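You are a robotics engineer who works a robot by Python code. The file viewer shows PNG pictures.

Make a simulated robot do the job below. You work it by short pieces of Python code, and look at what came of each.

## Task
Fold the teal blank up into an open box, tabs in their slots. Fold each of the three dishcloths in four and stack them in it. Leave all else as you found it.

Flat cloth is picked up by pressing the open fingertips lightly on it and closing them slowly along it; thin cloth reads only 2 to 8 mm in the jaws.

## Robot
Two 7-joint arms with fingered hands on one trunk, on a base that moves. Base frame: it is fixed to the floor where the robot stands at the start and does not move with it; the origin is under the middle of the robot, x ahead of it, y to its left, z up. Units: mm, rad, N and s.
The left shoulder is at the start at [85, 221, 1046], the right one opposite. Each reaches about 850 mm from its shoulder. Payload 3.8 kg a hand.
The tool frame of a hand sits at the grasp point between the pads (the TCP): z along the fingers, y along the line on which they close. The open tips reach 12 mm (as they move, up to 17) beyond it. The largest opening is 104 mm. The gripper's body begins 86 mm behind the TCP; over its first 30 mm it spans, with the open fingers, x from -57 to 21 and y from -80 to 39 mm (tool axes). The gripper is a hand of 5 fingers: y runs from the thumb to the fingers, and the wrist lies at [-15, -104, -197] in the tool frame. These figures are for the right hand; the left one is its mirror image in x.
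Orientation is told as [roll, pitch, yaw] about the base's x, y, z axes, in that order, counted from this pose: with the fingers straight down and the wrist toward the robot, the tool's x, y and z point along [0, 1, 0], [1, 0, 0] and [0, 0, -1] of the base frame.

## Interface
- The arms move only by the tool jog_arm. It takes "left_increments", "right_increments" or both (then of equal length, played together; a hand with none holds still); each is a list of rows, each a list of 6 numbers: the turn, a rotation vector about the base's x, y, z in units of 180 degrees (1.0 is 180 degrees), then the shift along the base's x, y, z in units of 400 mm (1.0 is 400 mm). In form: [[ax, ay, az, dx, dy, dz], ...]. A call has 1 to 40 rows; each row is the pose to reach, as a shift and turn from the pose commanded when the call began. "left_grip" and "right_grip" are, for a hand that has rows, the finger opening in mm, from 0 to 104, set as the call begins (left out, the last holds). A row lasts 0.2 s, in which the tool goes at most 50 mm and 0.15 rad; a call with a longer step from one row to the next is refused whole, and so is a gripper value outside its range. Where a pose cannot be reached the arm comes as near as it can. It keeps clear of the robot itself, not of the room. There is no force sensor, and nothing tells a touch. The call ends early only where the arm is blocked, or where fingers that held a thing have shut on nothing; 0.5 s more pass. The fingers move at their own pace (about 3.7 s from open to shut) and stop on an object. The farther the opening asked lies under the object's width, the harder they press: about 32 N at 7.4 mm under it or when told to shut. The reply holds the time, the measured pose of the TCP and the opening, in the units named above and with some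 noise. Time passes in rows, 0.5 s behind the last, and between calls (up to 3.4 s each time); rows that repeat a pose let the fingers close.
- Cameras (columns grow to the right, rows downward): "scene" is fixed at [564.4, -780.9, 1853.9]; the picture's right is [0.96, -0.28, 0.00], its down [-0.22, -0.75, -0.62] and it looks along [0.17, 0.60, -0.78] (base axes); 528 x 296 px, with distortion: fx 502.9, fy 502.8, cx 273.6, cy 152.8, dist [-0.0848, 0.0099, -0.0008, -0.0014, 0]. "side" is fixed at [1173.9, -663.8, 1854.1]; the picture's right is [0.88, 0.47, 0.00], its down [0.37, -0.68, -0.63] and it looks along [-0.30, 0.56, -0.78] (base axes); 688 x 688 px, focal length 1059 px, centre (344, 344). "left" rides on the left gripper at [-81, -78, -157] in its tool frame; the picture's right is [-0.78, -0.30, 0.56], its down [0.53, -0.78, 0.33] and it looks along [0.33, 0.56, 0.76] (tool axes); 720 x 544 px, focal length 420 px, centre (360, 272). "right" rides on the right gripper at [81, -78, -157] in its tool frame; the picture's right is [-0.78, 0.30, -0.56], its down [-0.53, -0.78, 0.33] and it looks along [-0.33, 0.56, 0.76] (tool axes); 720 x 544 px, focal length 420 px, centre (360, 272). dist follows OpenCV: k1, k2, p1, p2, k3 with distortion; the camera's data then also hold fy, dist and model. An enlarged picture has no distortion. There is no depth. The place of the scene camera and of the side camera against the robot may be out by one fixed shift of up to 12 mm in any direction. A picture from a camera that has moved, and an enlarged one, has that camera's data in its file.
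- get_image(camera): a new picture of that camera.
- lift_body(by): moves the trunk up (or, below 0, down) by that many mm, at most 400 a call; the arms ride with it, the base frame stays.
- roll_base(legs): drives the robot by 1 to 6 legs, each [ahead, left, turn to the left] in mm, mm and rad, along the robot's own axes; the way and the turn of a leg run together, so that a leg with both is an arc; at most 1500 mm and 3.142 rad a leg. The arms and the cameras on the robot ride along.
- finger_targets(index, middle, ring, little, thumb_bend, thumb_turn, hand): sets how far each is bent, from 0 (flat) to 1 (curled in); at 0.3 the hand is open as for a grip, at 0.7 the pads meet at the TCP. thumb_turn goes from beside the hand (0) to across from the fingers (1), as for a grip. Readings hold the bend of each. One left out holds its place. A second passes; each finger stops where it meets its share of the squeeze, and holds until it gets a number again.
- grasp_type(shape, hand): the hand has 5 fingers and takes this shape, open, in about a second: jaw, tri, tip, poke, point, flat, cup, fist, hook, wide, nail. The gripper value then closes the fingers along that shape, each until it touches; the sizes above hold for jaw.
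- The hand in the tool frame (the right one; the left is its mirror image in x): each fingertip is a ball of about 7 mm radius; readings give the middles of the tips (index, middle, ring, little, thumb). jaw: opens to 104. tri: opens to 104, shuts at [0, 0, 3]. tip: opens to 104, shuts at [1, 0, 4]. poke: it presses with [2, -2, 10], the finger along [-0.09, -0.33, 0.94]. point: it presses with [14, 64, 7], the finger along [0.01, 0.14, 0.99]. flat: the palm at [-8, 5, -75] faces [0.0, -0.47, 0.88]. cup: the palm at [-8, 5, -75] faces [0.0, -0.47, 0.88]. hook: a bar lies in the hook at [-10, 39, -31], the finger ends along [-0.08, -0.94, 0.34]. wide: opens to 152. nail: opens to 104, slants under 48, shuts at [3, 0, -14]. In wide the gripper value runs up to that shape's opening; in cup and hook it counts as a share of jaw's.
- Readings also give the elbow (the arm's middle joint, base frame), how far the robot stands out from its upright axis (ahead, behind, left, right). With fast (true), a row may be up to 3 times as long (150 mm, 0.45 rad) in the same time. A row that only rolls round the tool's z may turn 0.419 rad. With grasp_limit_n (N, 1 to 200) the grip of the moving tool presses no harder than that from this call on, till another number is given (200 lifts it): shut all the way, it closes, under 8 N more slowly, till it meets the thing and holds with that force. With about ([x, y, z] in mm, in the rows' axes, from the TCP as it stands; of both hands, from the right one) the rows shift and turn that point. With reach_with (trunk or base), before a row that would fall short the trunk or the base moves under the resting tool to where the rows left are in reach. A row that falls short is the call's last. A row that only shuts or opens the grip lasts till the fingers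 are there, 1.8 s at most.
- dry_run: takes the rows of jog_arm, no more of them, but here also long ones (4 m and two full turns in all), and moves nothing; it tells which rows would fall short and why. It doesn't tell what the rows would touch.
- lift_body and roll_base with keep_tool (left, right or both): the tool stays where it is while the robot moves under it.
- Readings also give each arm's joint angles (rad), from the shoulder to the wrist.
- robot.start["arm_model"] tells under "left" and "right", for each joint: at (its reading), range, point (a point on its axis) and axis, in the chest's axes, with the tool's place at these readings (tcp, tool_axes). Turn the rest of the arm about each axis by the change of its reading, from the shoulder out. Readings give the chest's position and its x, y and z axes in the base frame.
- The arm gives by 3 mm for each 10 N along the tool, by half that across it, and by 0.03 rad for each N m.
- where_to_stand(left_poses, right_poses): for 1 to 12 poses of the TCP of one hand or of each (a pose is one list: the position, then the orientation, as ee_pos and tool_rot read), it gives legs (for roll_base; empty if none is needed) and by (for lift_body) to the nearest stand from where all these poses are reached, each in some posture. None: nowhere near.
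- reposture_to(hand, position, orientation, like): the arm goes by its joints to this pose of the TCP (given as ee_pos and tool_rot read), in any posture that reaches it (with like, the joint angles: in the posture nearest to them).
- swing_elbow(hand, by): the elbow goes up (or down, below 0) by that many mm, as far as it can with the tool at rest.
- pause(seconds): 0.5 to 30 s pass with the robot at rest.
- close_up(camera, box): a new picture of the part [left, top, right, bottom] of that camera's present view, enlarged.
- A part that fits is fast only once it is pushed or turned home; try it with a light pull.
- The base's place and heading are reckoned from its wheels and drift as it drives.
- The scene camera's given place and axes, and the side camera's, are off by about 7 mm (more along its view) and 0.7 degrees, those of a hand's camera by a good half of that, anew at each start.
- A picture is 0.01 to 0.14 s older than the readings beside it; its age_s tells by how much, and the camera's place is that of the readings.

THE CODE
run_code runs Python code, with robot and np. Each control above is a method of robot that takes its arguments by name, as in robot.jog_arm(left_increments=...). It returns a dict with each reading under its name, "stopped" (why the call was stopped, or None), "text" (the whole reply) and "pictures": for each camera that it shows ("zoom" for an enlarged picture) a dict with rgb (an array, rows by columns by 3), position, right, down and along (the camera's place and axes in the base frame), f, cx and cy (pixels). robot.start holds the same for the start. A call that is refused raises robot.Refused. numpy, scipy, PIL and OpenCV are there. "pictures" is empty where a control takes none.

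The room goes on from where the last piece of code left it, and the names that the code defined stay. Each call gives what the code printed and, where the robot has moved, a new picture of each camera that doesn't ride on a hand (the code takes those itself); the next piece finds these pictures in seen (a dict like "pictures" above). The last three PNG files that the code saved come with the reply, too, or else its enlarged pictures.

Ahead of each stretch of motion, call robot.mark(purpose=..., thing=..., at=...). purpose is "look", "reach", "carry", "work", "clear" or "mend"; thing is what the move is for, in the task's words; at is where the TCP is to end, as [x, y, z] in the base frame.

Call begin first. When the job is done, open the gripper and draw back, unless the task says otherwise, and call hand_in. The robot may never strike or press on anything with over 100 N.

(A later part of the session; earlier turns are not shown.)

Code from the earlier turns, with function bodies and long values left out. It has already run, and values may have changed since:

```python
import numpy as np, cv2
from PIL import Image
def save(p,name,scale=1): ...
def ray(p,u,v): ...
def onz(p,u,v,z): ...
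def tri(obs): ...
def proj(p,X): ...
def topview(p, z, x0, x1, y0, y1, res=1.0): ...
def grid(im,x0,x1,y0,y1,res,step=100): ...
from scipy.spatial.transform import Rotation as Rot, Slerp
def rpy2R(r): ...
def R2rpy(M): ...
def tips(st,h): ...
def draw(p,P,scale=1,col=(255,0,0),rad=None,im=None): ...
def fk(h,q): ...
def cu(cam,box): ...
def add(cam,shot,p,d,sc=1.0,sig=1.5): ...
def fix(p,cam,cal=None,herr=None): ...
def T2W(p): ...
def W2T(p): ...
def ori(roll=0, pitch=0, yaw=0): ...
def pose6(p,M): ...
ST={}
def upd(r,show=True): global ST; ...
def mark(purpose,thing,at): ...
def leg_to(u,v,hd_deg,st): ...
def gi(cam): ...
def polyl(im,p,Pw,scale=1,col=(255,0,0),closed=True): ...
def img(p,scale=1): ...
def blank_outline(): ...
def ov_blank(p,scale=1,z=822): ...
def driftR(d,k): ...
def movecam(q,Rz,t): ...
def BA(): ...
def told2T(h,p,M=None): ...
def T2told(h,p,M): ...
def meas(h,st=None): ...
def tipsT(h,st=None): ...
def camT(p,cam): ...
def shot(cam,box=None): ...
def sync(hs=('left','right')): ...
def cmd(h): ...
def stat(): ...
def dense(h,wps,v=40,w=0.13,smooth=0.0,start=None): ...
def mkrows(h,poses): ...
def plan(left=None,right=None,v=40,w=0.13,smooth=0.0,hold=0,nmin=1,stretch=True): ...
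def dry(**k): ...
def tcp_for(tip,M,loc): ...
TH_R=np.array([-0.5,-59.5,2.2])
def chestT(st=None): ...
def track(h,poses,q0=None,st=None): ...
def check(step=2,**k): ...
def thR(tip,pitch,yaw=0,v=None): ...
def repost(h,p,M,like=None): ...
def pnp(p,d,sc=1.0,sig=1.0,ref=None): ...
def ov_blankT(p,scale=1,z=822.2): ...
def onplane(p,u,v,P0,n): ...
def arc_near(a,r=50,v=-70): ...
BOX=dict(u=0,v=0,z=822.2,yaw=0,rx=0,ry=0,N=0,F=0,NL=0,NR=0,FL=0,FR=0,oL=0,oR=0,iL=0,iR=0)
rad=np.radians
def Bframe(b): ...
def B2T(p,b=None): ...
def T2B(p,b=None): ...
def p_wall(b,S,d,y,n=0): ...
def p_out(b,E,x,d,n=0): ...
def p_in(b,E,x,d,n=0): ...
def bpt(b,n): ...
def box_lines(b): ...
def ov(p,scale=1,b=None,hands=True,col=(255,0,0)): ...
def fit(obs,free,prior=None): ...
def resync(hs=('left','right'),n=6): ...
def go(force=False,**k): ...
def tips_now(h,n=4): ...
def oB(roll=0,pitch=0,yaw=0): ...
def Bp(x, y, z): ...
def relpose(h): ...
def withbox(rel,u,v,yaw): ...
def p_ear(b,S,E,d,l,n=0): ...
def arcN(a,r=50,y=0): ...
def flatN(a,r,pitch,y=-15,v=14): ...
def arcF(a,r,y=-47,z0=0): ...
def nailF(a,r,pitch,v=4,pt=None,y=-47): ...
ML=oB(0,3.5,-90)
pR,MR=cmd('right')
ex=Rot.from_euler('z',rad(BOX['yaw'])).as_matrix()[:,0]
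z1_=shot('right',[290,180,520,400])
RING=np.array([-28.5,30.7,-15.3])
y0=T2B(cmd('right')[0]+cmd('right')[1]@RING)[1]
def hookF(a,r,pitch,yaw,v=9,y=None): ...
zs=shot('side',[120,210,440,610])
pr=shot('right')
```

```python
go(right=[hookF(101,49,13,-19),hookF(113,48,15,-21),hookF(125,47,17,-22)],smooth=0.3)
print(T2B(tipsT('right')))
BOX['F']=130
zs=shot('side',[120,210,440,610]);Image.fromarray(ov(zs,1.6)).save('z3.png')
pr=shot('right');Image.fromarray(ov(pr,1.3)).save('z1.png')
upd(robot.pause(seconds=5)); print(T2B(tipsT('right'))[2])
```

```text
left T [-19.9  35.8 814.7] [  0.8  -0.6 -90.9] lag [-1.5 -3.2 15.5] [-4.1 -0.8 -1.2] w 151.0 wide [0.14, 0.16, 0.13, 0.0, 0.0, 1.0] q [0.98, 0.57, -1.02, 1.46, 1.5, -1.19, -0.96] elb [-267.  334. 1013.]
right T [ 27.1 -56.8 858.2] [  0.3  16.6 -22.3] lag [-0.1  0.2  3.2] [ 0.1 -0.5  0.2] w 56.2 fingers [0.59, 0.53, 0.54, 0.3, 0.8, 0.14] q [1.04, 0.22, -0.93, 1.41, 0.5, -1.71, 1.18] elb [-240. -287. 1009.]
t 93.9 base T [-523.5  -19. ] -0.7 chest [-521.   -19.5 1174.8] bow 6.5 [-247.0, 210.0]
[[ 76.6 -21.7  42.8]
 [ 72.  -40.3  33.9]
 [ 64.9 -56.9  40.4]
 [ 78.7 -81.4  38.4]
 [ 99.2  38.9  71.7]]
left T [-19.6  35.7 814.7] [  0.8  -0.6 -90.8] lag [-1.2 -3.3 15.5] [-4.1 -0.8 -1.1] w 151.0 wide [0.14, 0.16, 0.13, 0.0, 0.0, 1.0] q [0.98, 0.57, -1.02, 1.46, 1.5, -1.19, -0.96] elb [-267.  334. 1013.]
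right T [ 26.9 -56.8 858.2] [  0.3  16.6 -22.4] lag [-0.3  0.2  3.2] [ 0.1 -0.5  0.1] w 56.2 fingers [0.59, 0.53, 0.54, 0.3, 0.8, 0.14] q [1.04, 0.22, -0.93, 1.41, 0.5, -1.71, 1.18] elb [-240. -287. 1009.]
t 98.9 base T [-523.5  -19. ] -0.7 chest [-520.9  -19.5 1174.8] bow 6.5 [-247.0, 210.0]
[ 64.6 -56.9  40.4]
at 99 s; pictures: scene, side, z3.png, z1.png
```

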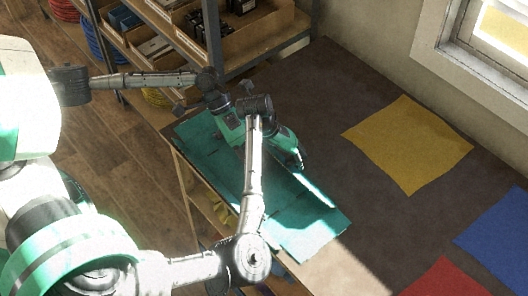

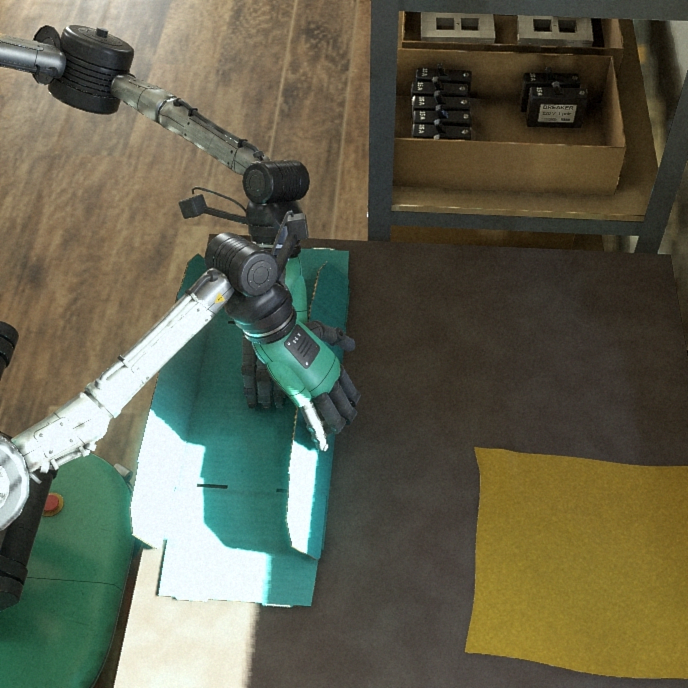

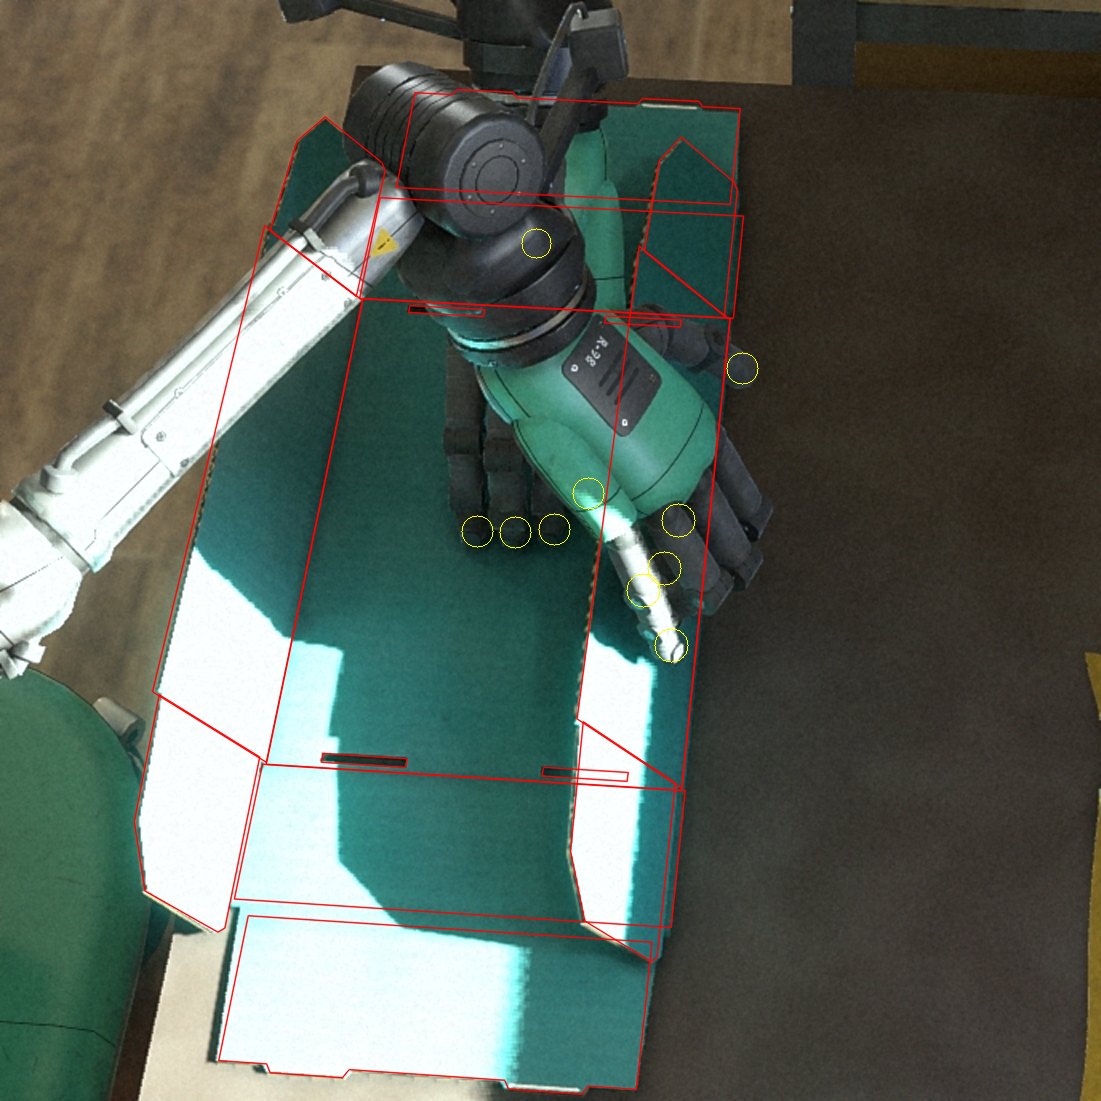

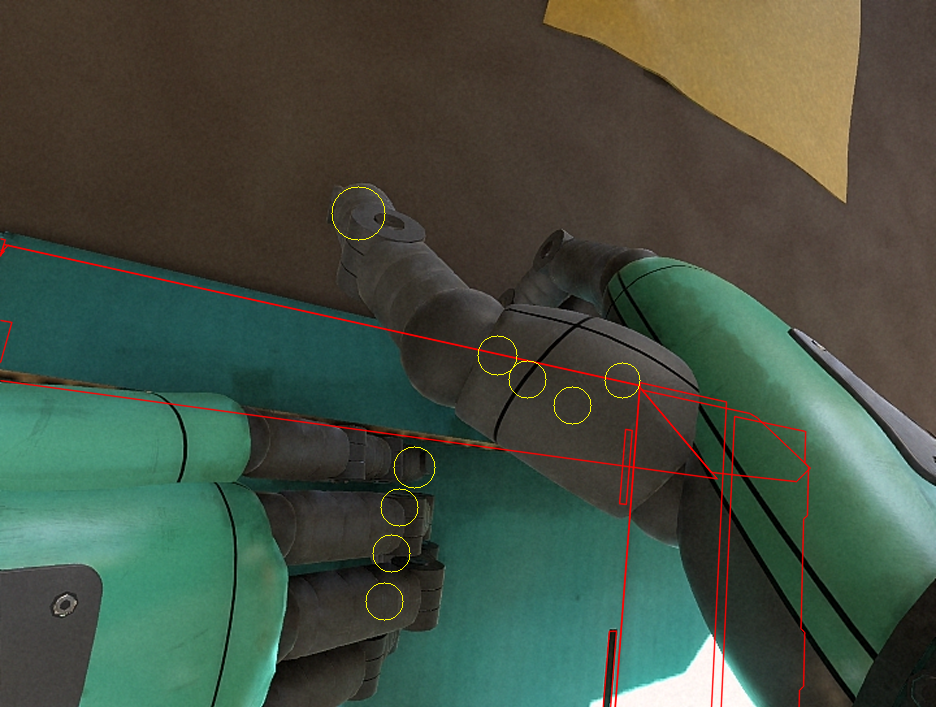

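```python
go(right=[hookF(133,47,18,-22,v=5),hookF(141,47,19,-22,v=5)],smooth=0.3)
print(T2B(tipsT('right'))[2],ST['left_fingertips'][3])
BOX['F']=140
zs=shot('side',[120,210,440,610]);Image.fromarray(ov(zs,1.6)).save('z3.png')
pr=shot('right');Image.fromarray(ov(pr,1.3)).save('z1.png')
```

```text
left T [-20.8  35.3 814.6] [  1.1  -0.6 -91.2] lag [-2.4 -3.6 15.4] [-4.1 -1.1 -1.6] w 151.0 wide [0.14, 0.16, 0.13, 0.0, 0.0, 1.0] q [0.98, 0.57, -1.02, 1.46, 1.49, -1.19, -0.96] elb [-268.  335. 1013.]
right T [ 21.3 -56.6 855.4] [  0.3  17.8 -21.9] lag [3.8 0.2 8.1] [-0.2 -1.2  0.6] w 56.2 fingers [0.59, 0.52, 0.53, 0.3, 0.8, 0.14] q [1.02, 0.23, -0.92, 1.42, 0.52, -1.72, 1.17] elb [-242. -288. 1006.]
t 100.0 base T [-523.4  -19. ] -0.7 chest [-521.   -19.3 1174.8] bow 6.5 [-247.0, 210.0]
[ 60.7 -56.1  38.2] [45.8, 77.6, -39.8]
at 100 s; pictures: scene, side, z3.png, z1.png
```

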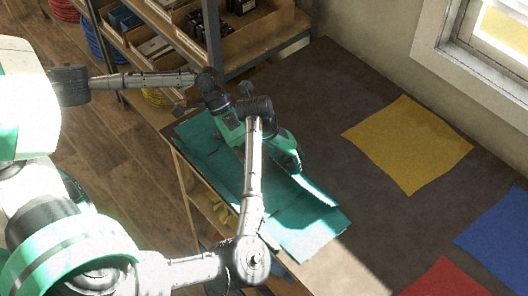

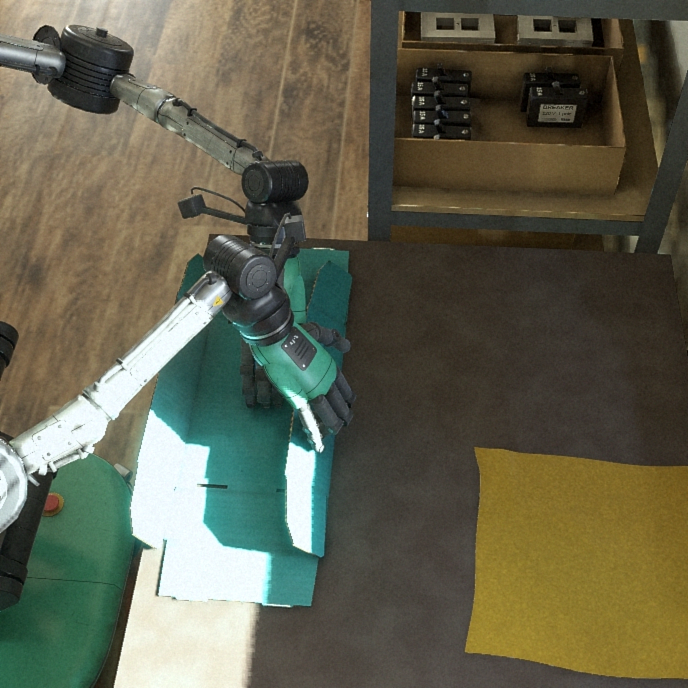

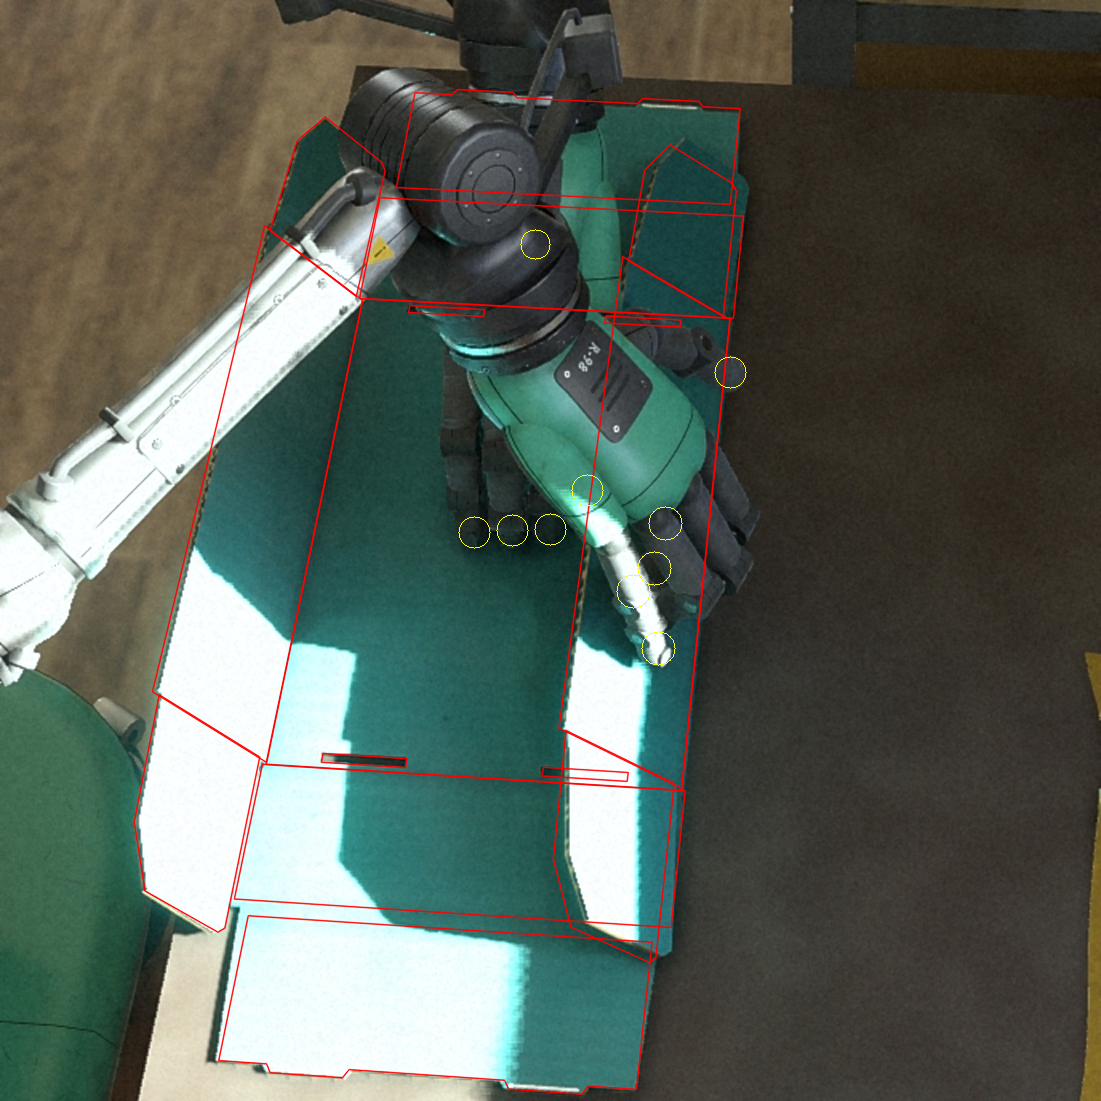

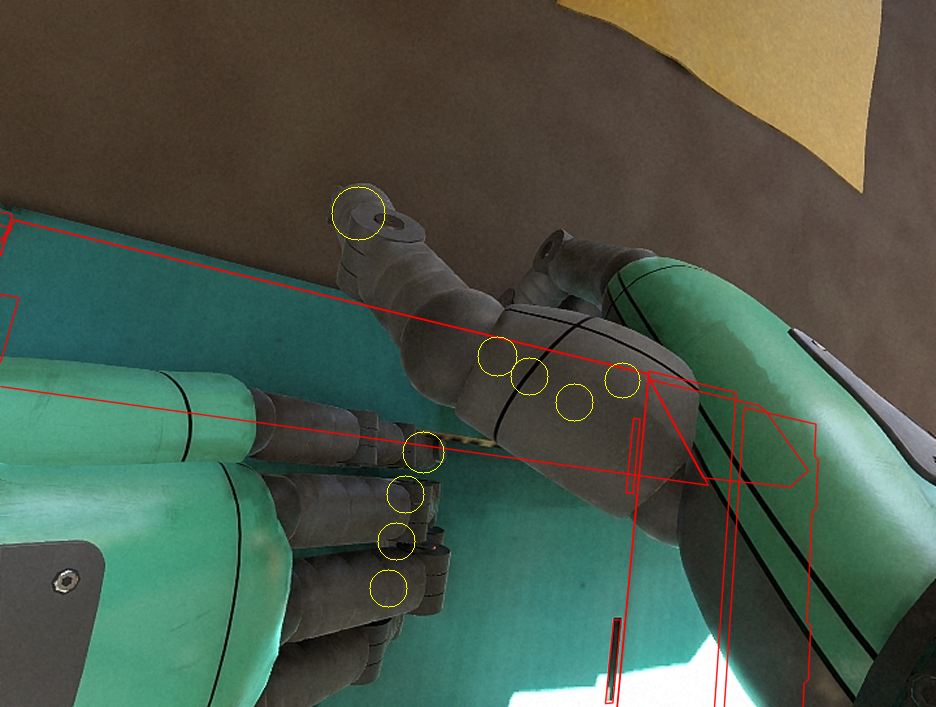

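```python
mark('clear','teal blank, far wall',Bp(115,-60,90))
M=oB(0,0,-5)
go(left=[(Bp(-5,79,-14),ML,1)],right=[hookF(122,47,16,-22,v=10),hookF(100,48,12,-18,v=10),hookF(78,49,7,-12,v=7),hookF(56,51,3,-8,v=6),(tcp_for(Bp(132,-58,52),M,RING),M,12),(tcp_for(Bp(135,-70,95),M,RING),M,20)],smooth=0.3)
BOX['F']=67
zs=shot('side',[120,210,440,610]);Image.fromarray(ov(zs,1.6)).save('z3.png')
```

```text
left T [-19.5  35.  817.4] [  0.3   0.9 -90.7] lag [-2.4 -4.   9.2] [-2.6 -0.3 -1. ] w 151.0 wide [0.14, 0.16, 0.13, 0.01, 0.0, 1.0] q [1.0, 0.56, -1.02, 1.46, 1.48, -1.21, -0.93] elb [-265.  332. 1016.]
right T [ 93.5 -79.9 901.9] [ 0.2  0.1 -5.7] lag [-0.   0.3  0. ] [ 0.2  0.1 -0.1] w 56.2 fingers [0.59, 0.53, 0.58, 0.3, 0.8, 0.14] q [1.12, 0.32, -0.97, 1.44, 0.45, -1.45, 0.92] elb [-234. -314. 1031.]
t 104.0 base T [-523.5  -19. ] -0.7 chest [-520.2  -19.9 1175.1] bow 6.6 [-247.0, 210.0]
at 104 s; pictures: scene, side, z3.png
```

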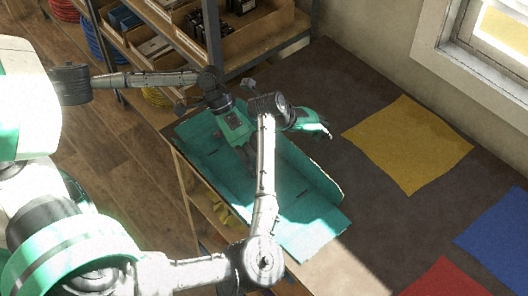

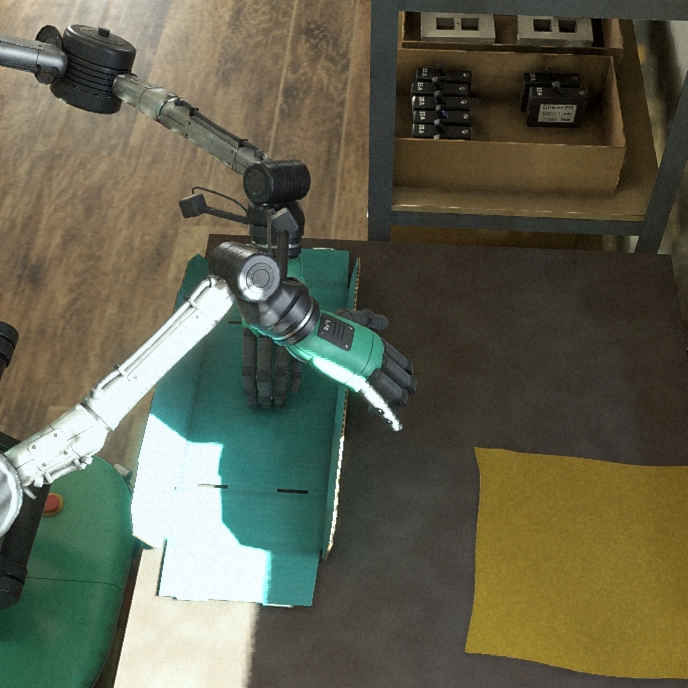

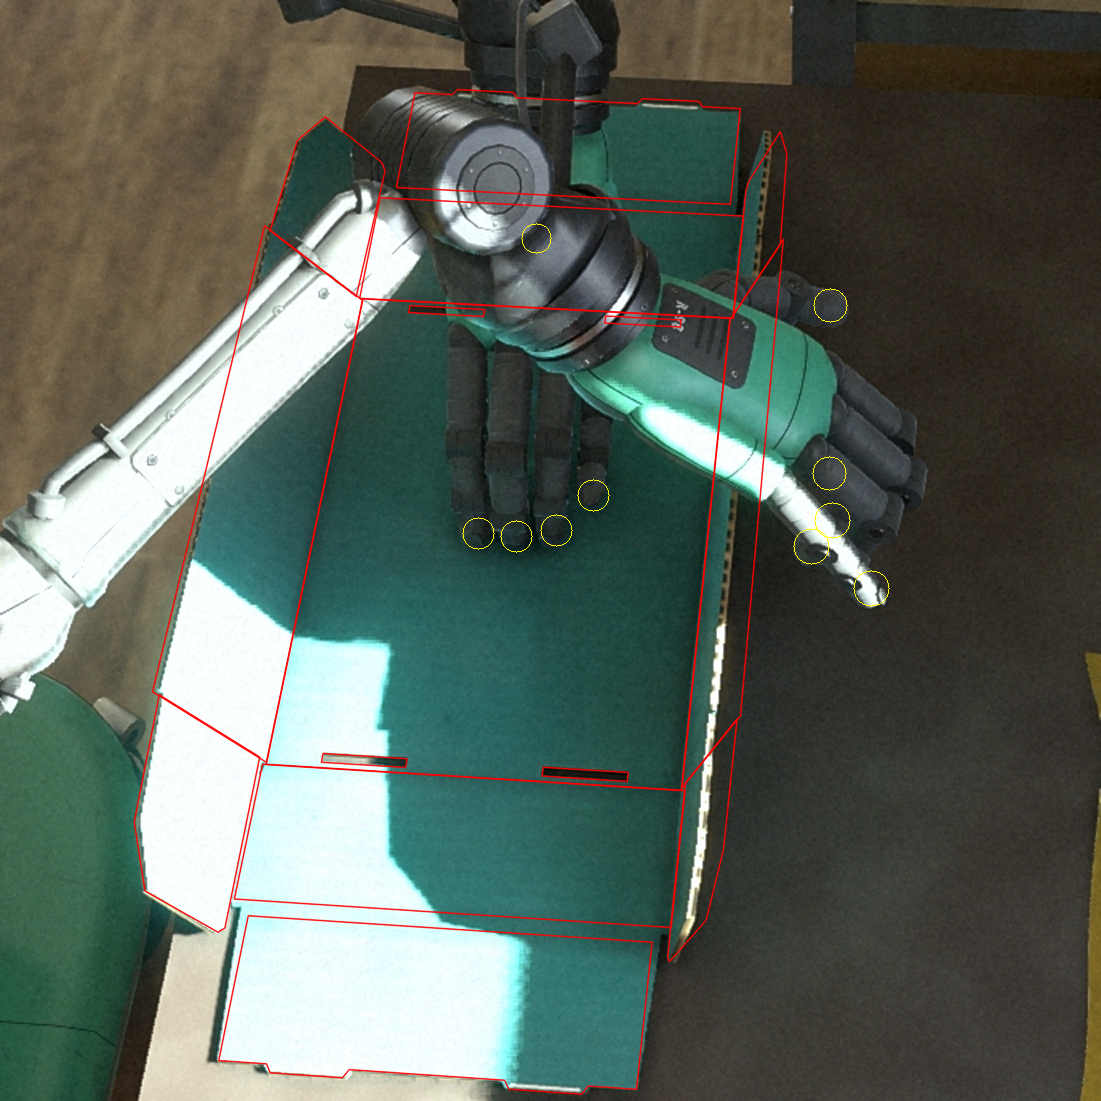

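```python
fit([(zs,1.6,dict(slotFR=(584,773),slotNR=(363,758),innerFL=(739,110),innerFR=(639,1089),innerNR=(217,1060),earAFL=(765,131),earAFR=(688,919),earANR=(145,889),earANL=(325,120)))],['u','v','yaw','N','F'])
mark('reach','teal blank, near wall',Bp(-110,-62,70))
upd(robot.grasp_type(shape='jaw',hand='right'),False)
def thB(tip,pitch,yaw=0,v=None,roll=0):
    M=oB(roll,pitch,yaw); return (tcp_for(tip,M,TH_R),M)+((v,) if v else ())
def thN(a,r,pitch,v=9,y=-62): return thB(arcN(a,r,y),pitch,0,v)
RW=[thB(Bp(0,-75,100),-15),thB(Bp(-110,-62,92),-30),thB(Bp(-150,-62,55),-45,v=25),thB(Bp(-145,-62,27),-48,v=15)]
go(right=RW,left=[(Bp(-5,79,-18),ML,1)],rg=104,smooth=0.7)
print(ST['right_fingertips'],T2B(tipsT('right'))[4])
mark('work','teal blank, near wall',thN(120,50,-42)[0])
go(right=[thN(36,50,-48),thN(52,50,-48),thN(68,50,-47),thN(84,50,-46),thN(100,50,-45),thN(112,50,-44),thN(122,49,-43)],smooth=0.3)
print(T2B(tipsT('right'))[4])
BOX['N']=130
zs=shot('side',[120,210,440,610]);Image.fromarray(ov(zs,1.6)).save('z3.png')
```

```text
{'u': -13.1, 'v': -40.5, 'yaw': -0.6, 'N': 51.6, 'F': 75.7} rms 0.75 []
left T [-19.5  35.8 816.3] [  0.5   0.5 -90.8] lag [-2.2 -2.8 12.1] [-3.  -0.5 -1.1] w 151.0 wide [0.14, 0.16, 0.13, 0.01, 0.0, 1.0] q [0.99, 0.56, -1.02, 1.46, 1.48, -1.2, -0.94] elb [-265.  333. 1015.]
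right T [-121.4 -100.7  894. ] [ -0.2 -47.9  -0.5] lag [-0.8  0.1 -0.9] [-0.2  0.1 -0. ] w 96.5 jaw [0.31, 0.3, 0.3, 0.33, 0.33, 0.97] q [0.55, 0.84, -1.42, 2.36, -0.94, -1.46, 1.55] elb [-388. -440.  975.]
t 107.4 base T [-523.5  -19. ] -0.7 chest [-520.6  -19.6 1175.1] bow 6.5 [-247.0, 210.0]
[[6.0, 58.9, 2.8], [-11.3, 59.1, 3.8], [-27.4, 58.8, -0.8], [-42.2, 54.1, -16.7], [0.0, -60.3, 2.5]] [-146.2  -61.5   25.4]
left T [-18.5  35.5 816.5] [  0.6   0.5 -90.2] lag [-1.3 -3.1 12.3] [-3.  -0.6 -0.5] w 151.0 wide [0.14, 0.16, 0.13, 0.01, 0.0, 1.0] q [0.99, 0.56, -1.02, 1.46, 1.48, -1.2, -0.93] elb [-265.  333. 1015.]
right T [ -32.9 -101.2  906.2] [ -0.1 -42.8  -0.5] lag [-1.1  0.5  0.3] [-0.1  0.2  0.1] w 100.0 jaw [0.31, 0.3, 0.3, 0.33, 0.31, 0.97] q [0.7, 0.77, -1.25, 2.21, -0.58, -1.31, 1.46] elb [-349. -427.  985.]
t 110.1 base T [-523.5  -19. ] -0.7 chest [-520.7  -19.8 1174.9] bow 6.5 [-247.0, 210.0]
[-61.6 -62.3  41.8]
at 110 s; pictures: scene, side, z3.png
```

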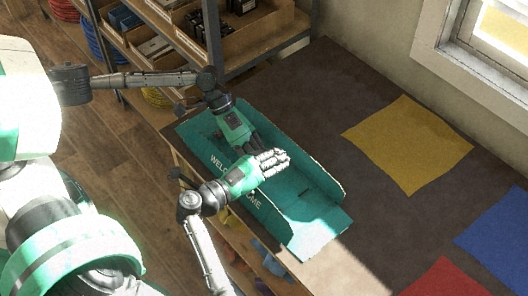

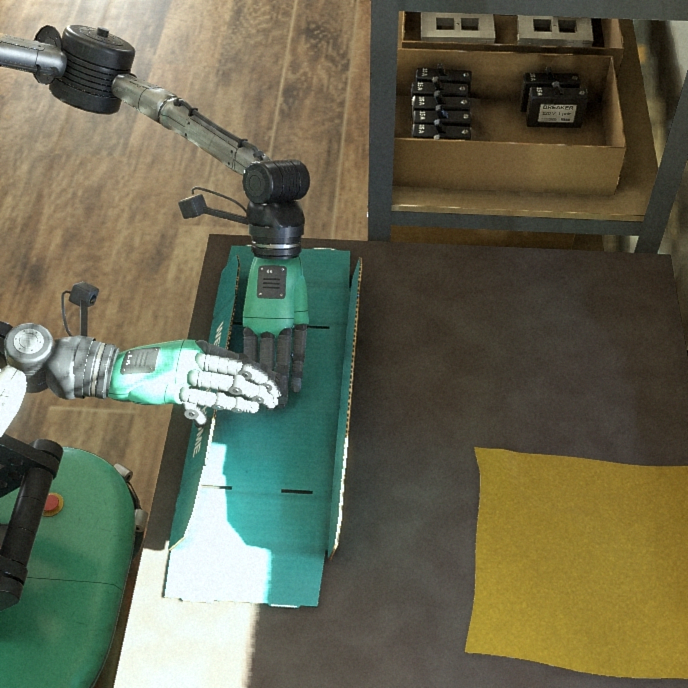

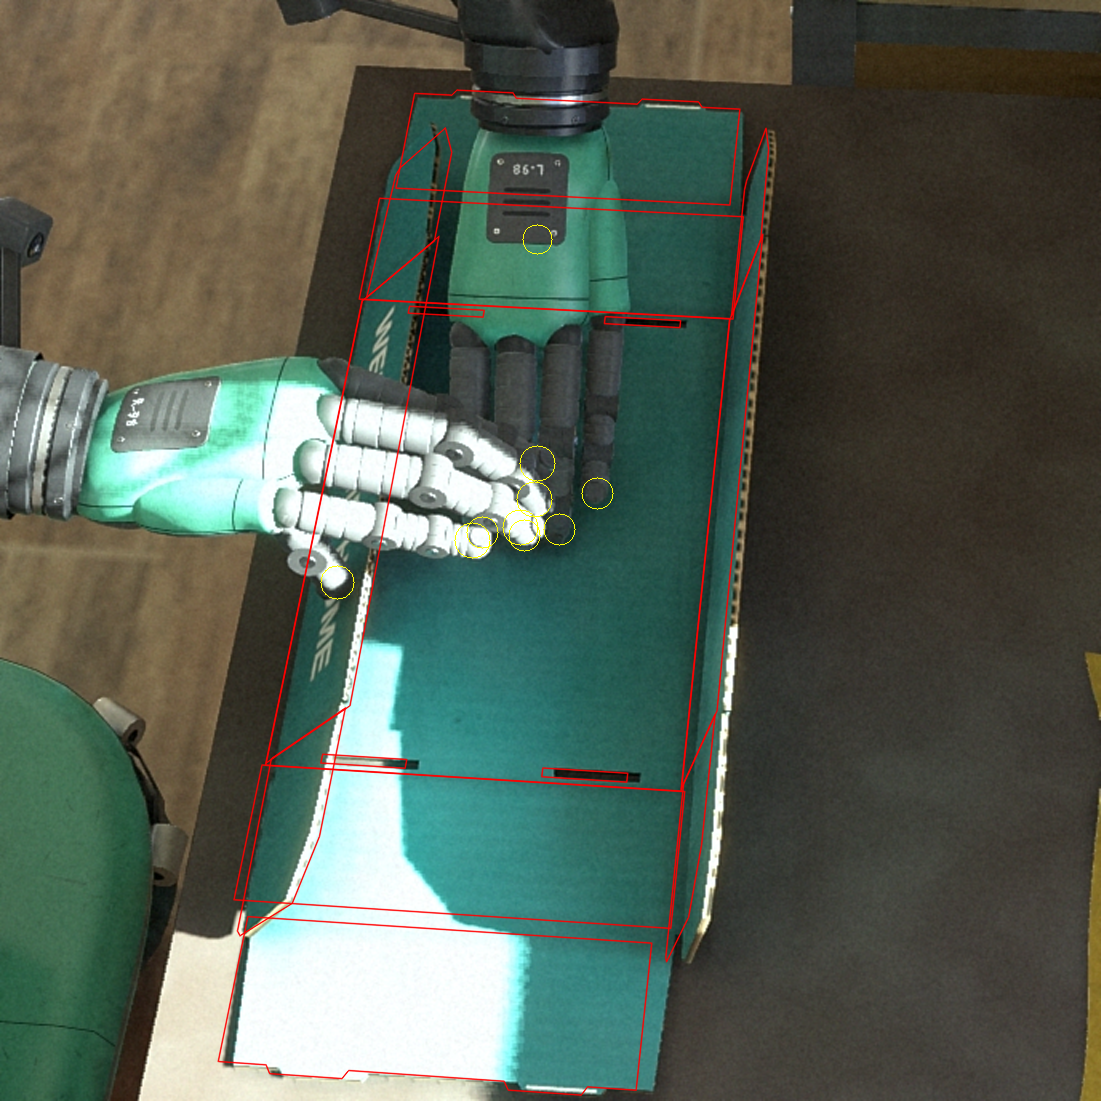

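```python
fit([(zs,1.6,dict(slotFR=(597,776),slotFL=(647,324),innerFL=(742,113),innerFR=(654,1090),innerNR=(233,1064),earAFL=(771,131),earAFR=(704,919),earANR=(290,900),earANL=(435,125)))],['u','v','yaw','N','F'])
go(right=[thN(126,49,-41,v=5)],show=False); print(T2B(tipsT('right'))[4]); stat()
upd(robot.pause(seconds=15))
zs0=shot('side',[120,210,440,610])
mark('clear','teal blank, near wall',thN(58,52,-45)[0])
go(right=[thN(110,50,-42,v=8),thN(92,51,-43,v=7),thN(76,52,-44,v=5),thN(62,52,-45,v=4),thN(52,54,-45,v=6)],smooth=0.3)
zs=shot('side',[120,210,440,610]); BOX['N']=133; Image.fromarray(ov(zs0,1.6,hands=False)).save('z2.png'); BOX['N']=80; Image.fromarray(ov(zs,1.6)).save('z3.png')
```

```text
{'u': -9.2, 'v': -41.7, 'yaw': -0.1, 'N': 120.8, 'F': 75.0} rms 0.67 []
[-59.5 -59.2  40.7]
left T [-17.5  35.6 816.4] [  0.5   0.5 -89.8] lag [-0.2 -3.  12.2] [-3.  -0.5 -0.1] w 151.0 wide [0.14, 0.16, 0.13, 0.0, 0.0, 1.0] q [0.99, 0.56, -1.02, 1.46, 1.48, -1.2, -0.93] elb [-265.  333. 1015.]
right T [ -23.9 -102.7  903.1] [  0.2 -40.7  -0.1] lag [-0.9  0.5  0.6] [0.2 0.3 0.1] w 101.2 jaw [0.31, 0.3, 0.3, 0.33, 0.26, 0.97] q [0.72, 0.78, -1.23, 2.19, -0.51, -1.28, 1.45] elb [-346. -428.  988.]
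t 111.1 base T [-523.5  -19. ] -0.7 chest [-520.3  -19.9 1174.8] bow 6.6 [-247.0, 210.0]
left T [-17.2  35.1 816.4] [  0.6   0.4 -89.6] lag [ 0.1 -3.5 12.2] [-3.1 -0.6  0.1] w 151.0 wide [0.14, 0.16, 0.13, 0.0, 0.0, 1.0] q [0.99, 0.56, -1.02, 1.46, 1.48, -1.2, -0.92] elb [-265.  333. 1015.]
right T [ -23.6 -102.6  903.1] [  0.3 -40.8  -0.2] lag [-0.6  0.6  0.6] [0.2 0.2 0.1] w 93.8 jaw [0.31, 0.3, 0.3, 0.31, 0.37, 0.97] q [0.72, 0.78, -1.23, 2.19, -0.51, -1.28, 1.45] elb [-346. -428.  988.]
t 126.1 base T [-523.5  -19. ] -0.7 chest [-520.2  -19.9 1174.9] bow 6.6 [-247.0, 210.0]
left T [-17.   34.9 816.4] [  0.6   0.3 -89.7] lag [ 0.2 -3.7 12.2] [-3.2 -0.6 -0. ] w 151.0 wide [0.14, 0.16, 0.13, 0.0, 0.0, 1.0] q [0.99, 0.56, -1.02, 1.46, 1.48, -1.2, -0.93] elb [-265.  333. 1015.]
right T [ -87.9 -103.4  907.8] [  0.3 -44.9  -0.3] lag [ 0.1 -0.3 -0.6] [ 0.2  0.1 -0. ] w 99.8 jaw [0.31, 0.3, 0.3, 0.31, 0.32, 0.97] q [0.61, 0.84, -1.32, 2.35, -0.74, -1.39, 1.5] elb [-375. -442.  983.]
t 129.1 base T [-523.5  -19. ] -0.7 chest [-519.8  -19.9 1175. ] bow 6.6 [-247.0, 210.0]
at 129 s; pictures: scene, side, z2.png, z3.png
```

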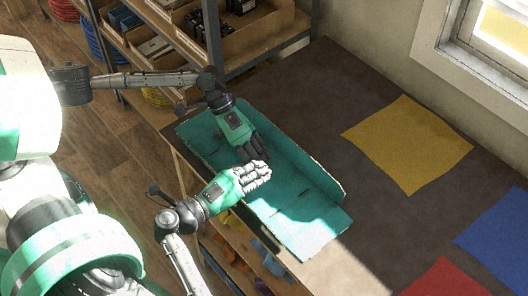

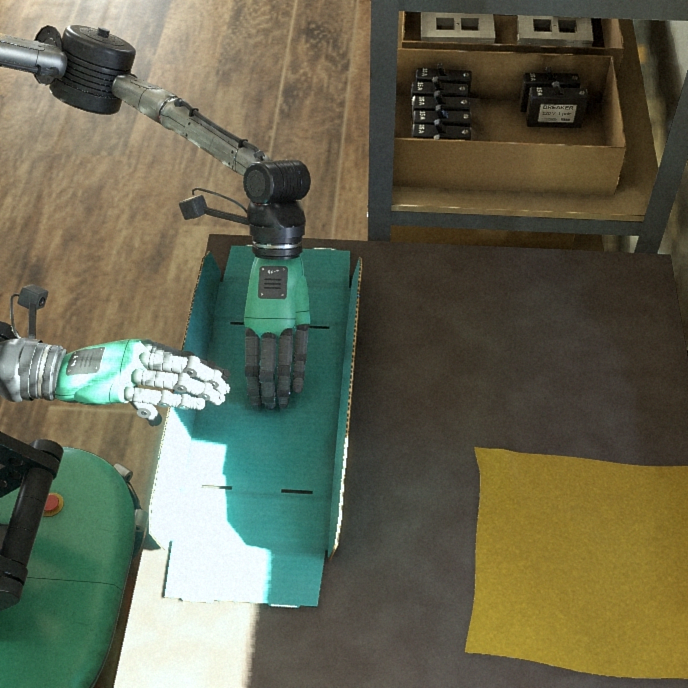

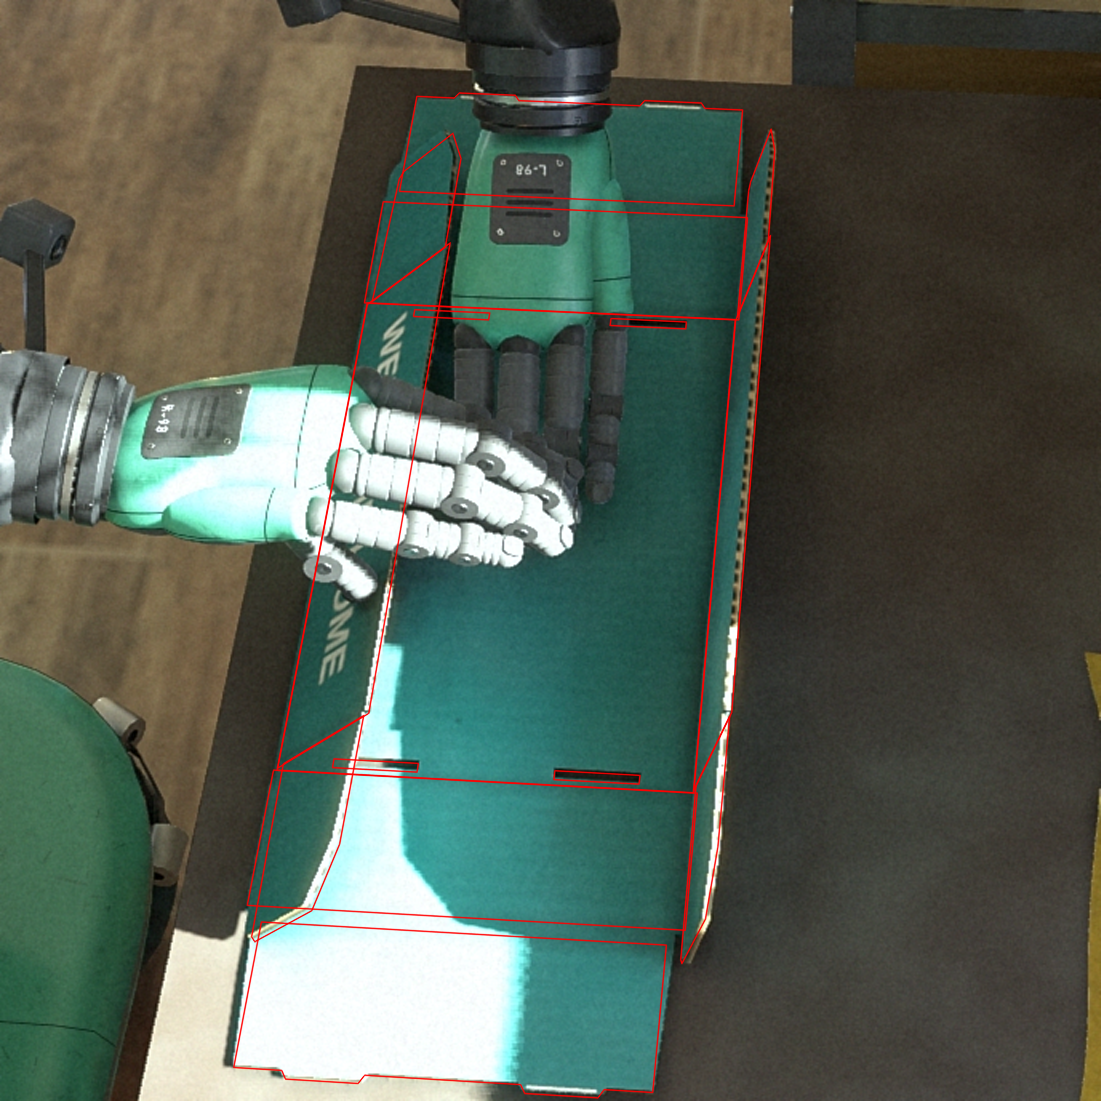

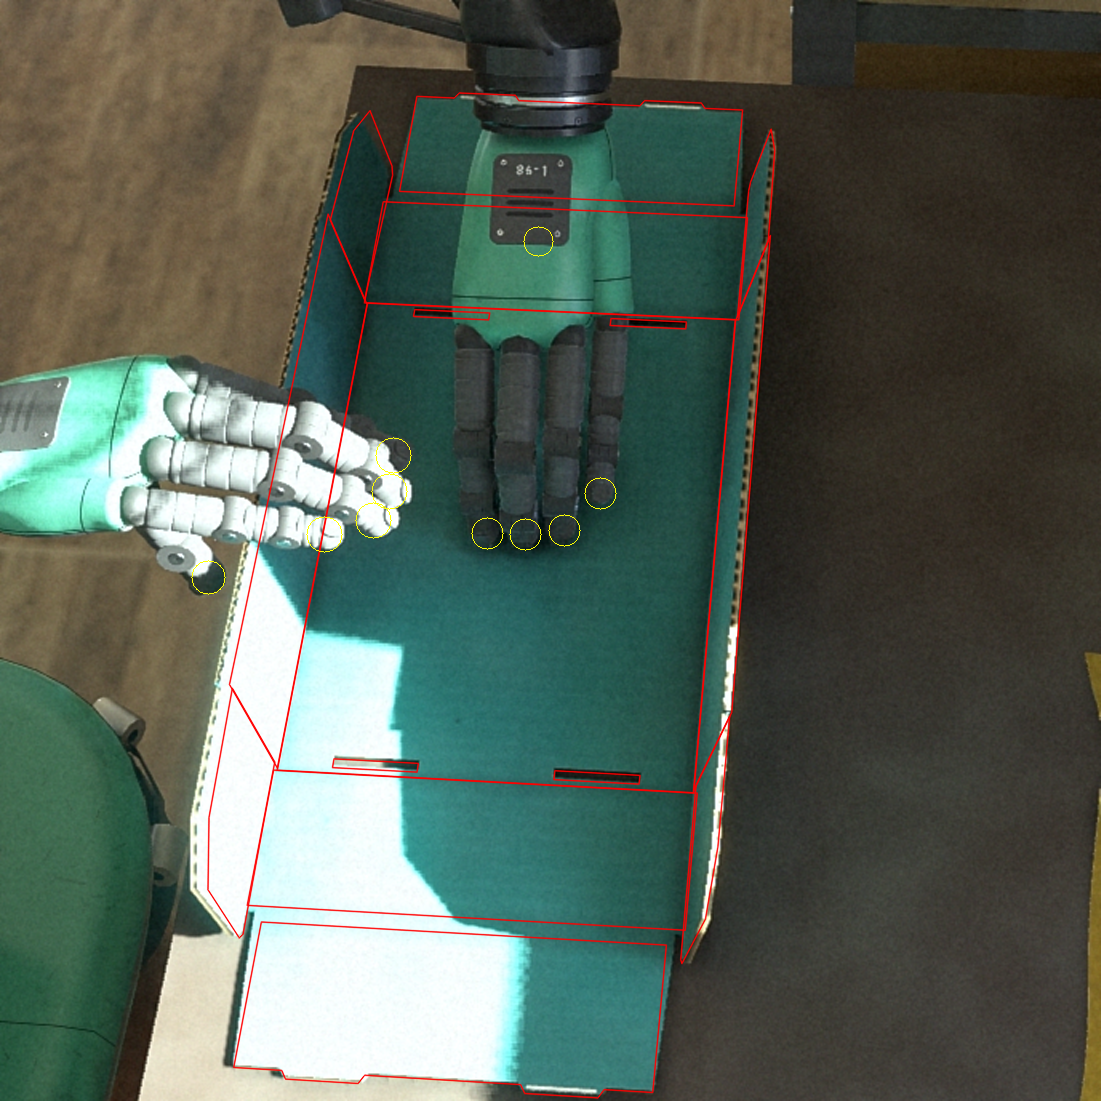

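```python
BOX['N']=73.5;BOX.update(NL=0,NR=0,FL=0,FR=0,oL=0,oR=0)
def earpt(S,E,beta,d,l=60,n=-11.5):
    b=dict(BOX); b[S+E]=beta; return Bp(*p_ear(b,S,E,d,l,n))
def pegR(S,beta,d,pitch,yaw,v=12,l=60,n=-11.5): return thB(earpt(S,'R',beta,d,l,n),pitch,yaw,v)
RW=[thB(Bp(-122,-110,42),-45,10,25),pegR('N',0,36,-43,25,20,n=-20)]
RW2=[pegR('N',*a) for a in ((10,35,-42,25),(30,34,-40,23),(50,32,-37,20),(70,30,-34,16),(90,28,-31,11),(110,25,-28,6),(130,22,-26,2),(145,20,-25,0),(160,18,-24,0))]
mark('work','teal blank, near right ear',RW2[-1][0])
go(right=RW+RW2,smooth=0.4)
print(T2B(tipsT('right'))[4],T2B(earpt('N','R',160,18)))
BOX['NR']=160
zs=shot('side',[120,300,400,610]); Image.fromarray(ov(zs,1.6)).save('z3.png'); pl=shot('left'); Image.fromarray(ov(pl,1.3)).save('z2.png')
```

```text
left T [-16.9  35.2 816.4] [  0.6   0.3 -89.7] lag [ 0.4 -3.4 12.2] [-3.2 -0.6 -0. ] w 151.0 wide [0.14, 0.16, 0.13, 0.0, 0.0, 1.0] q [0.99, 0.56, -1.02, 1.46, 1.48, -1.2, -0.92] elb [-265.  333. 1014.]
right T [ -17.1 -113.8  876.4] [ -0.3 -23.9   0.1] lag [ 0.4 -0.  -0.1] [-0.3  0.1  0.1] w 97.5 jaw [0.31, 0.3, 0.3, 0.31, 0.0, 0.97] q [0.96, 0.81, -1.32, 2.15, -0.03, -1.31, 1.4] elb [-312. -436. 1028.]
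t 133.5 base T [-523.5  -18.9] -0.7 chest [-519.9  -19.9 1174.2] bow 6.6 [-247.0, 210.0]
[-65.4 -71.9  28.8] [-61.6 -72.6  28.1]
at 135 s; pictures: scene, side, z3.png, z2.png
```

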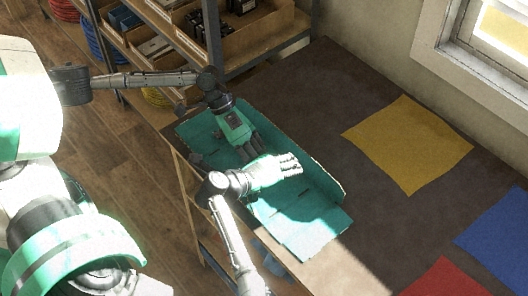

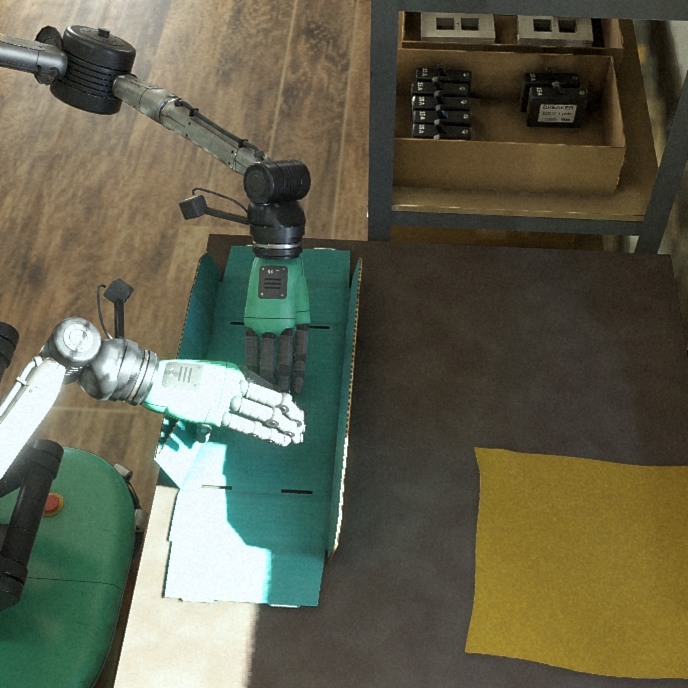

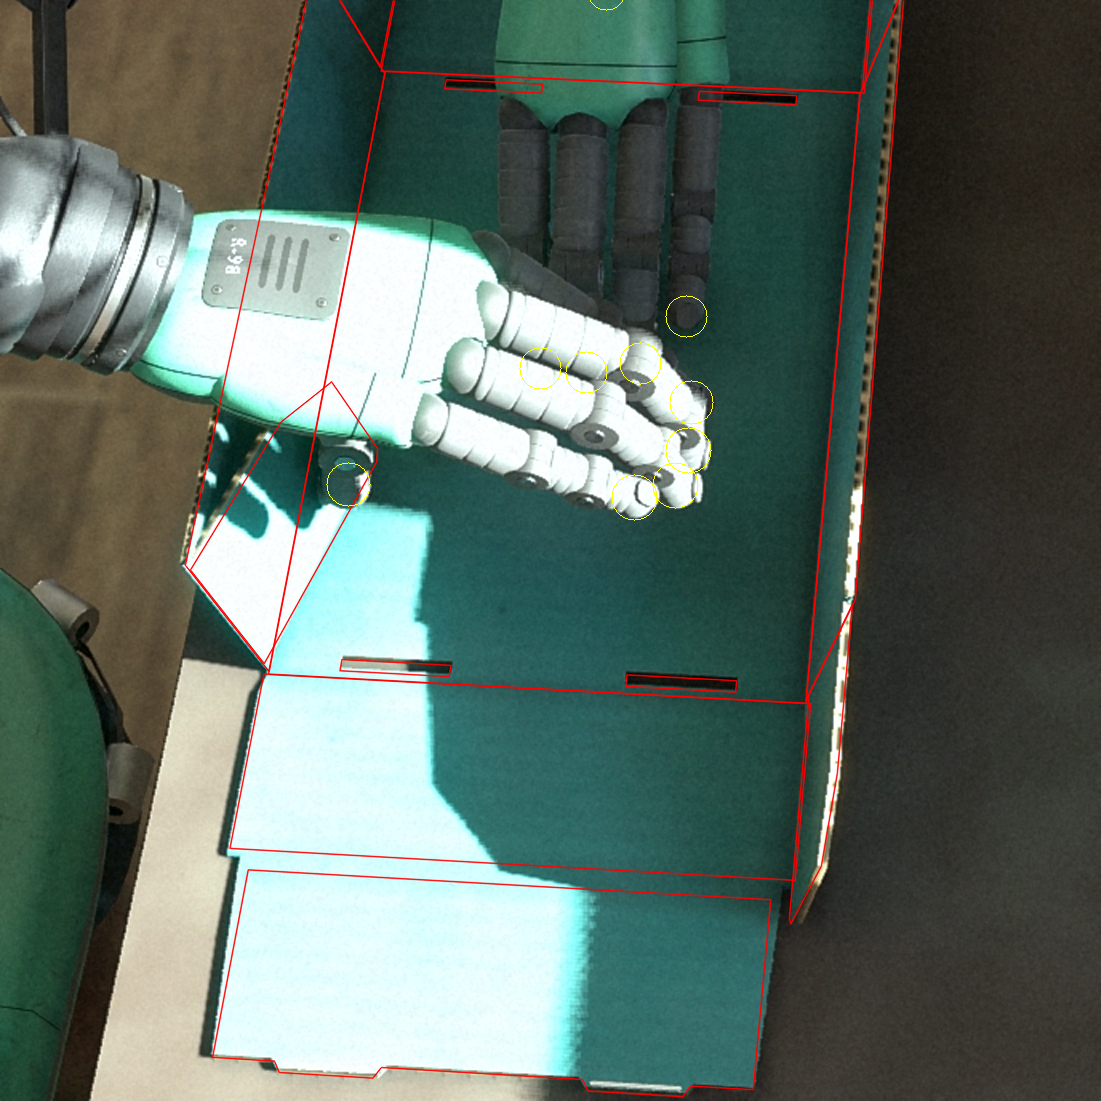

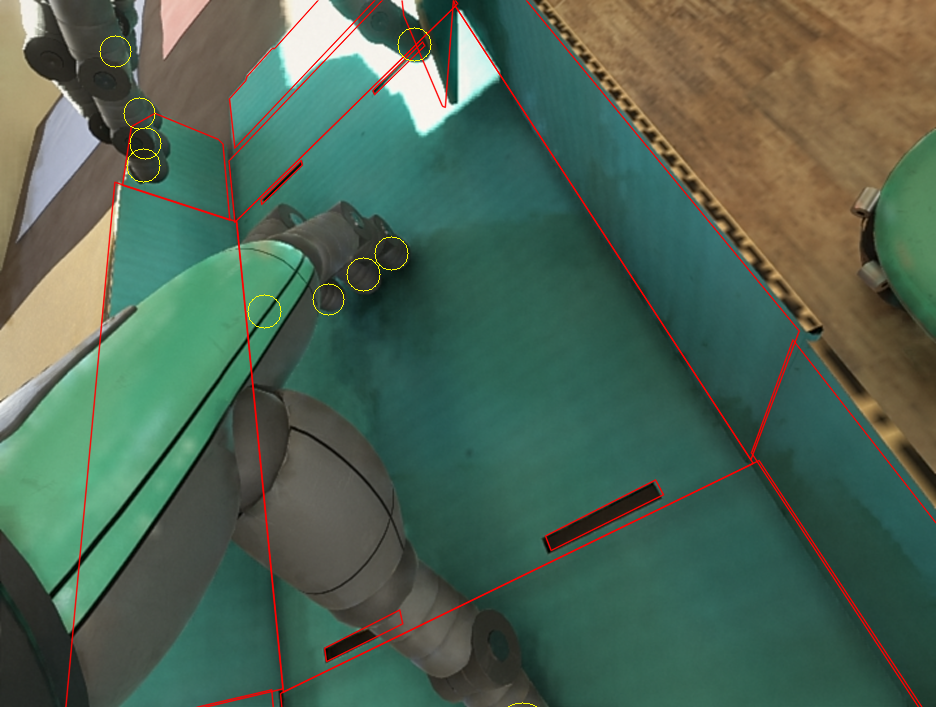

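```python
BOX['F']=75
RW=[pegR('N',*a) for a in ((140,18,-25,0),(120,18,-26,2),(100,18,-27,5,9),(82,18,-28,8,7),(62,20,-28,10,9))]
tip=T2B(earpt('N','R',62,20))
RW+=[thB(Bp(0,-200,50),-24,5,30),thB(Bp(60,-228,50),-18,0,35),thB(Bp(118,-222,48),-12,0,30),pegR('F',0,36,-10,0,20,n=-22)]
mark('reach','teal blank, far right ear',RW[-1][0])
go(right=RW,smooth=0.4)
print(T2B(tipsT('right'))[4])
BOX['NR']=85
zs=shot('side',[120,300,400,610]); Image.fromarray(ov(zs,1.6)).save('z3.png'); pr=shot('right'); Image.fromarray(ov(pr,1.3)).save('z2.png')
```

```text
left T [-16.7  34.7 816.5] [  0.6   0.3 -89.7] lag [ 0.6 -3.9 12.3] [-3.2 -0.6 -0. ] w 151.0 wide [0.14, 0.16, 0.13, 0.0, 0.0, 1.0] q [0.99, 0.56, -1.02, 1.46, 1.48, -1.19, -0.93] elb [-266.  333. 1015.]
right T [ 166.1 -226.6  865.2] [ 0.1 -9.7  0.1] lag [ 0.2 -0.2 -0.5] [0.1 0.3 0.2] w 100.0 jaw [0.31, 0.3, 0.3, 0.31, 0.31, 0.97] q [1.3, 0.66, -1.34, 1.28, 0.71, -0.84, 0.83] elb [-251. -402. 1084.]
t 138.9 base T [-523.5  -19. ] -0.7 chest [-520.1  -20.1 1175.5] bow 6.5 [-247.0, 210.0]
[ 117.  -184.9   31.2]
at 139 s; pictures: scene, side, z3.png, z2.png
```

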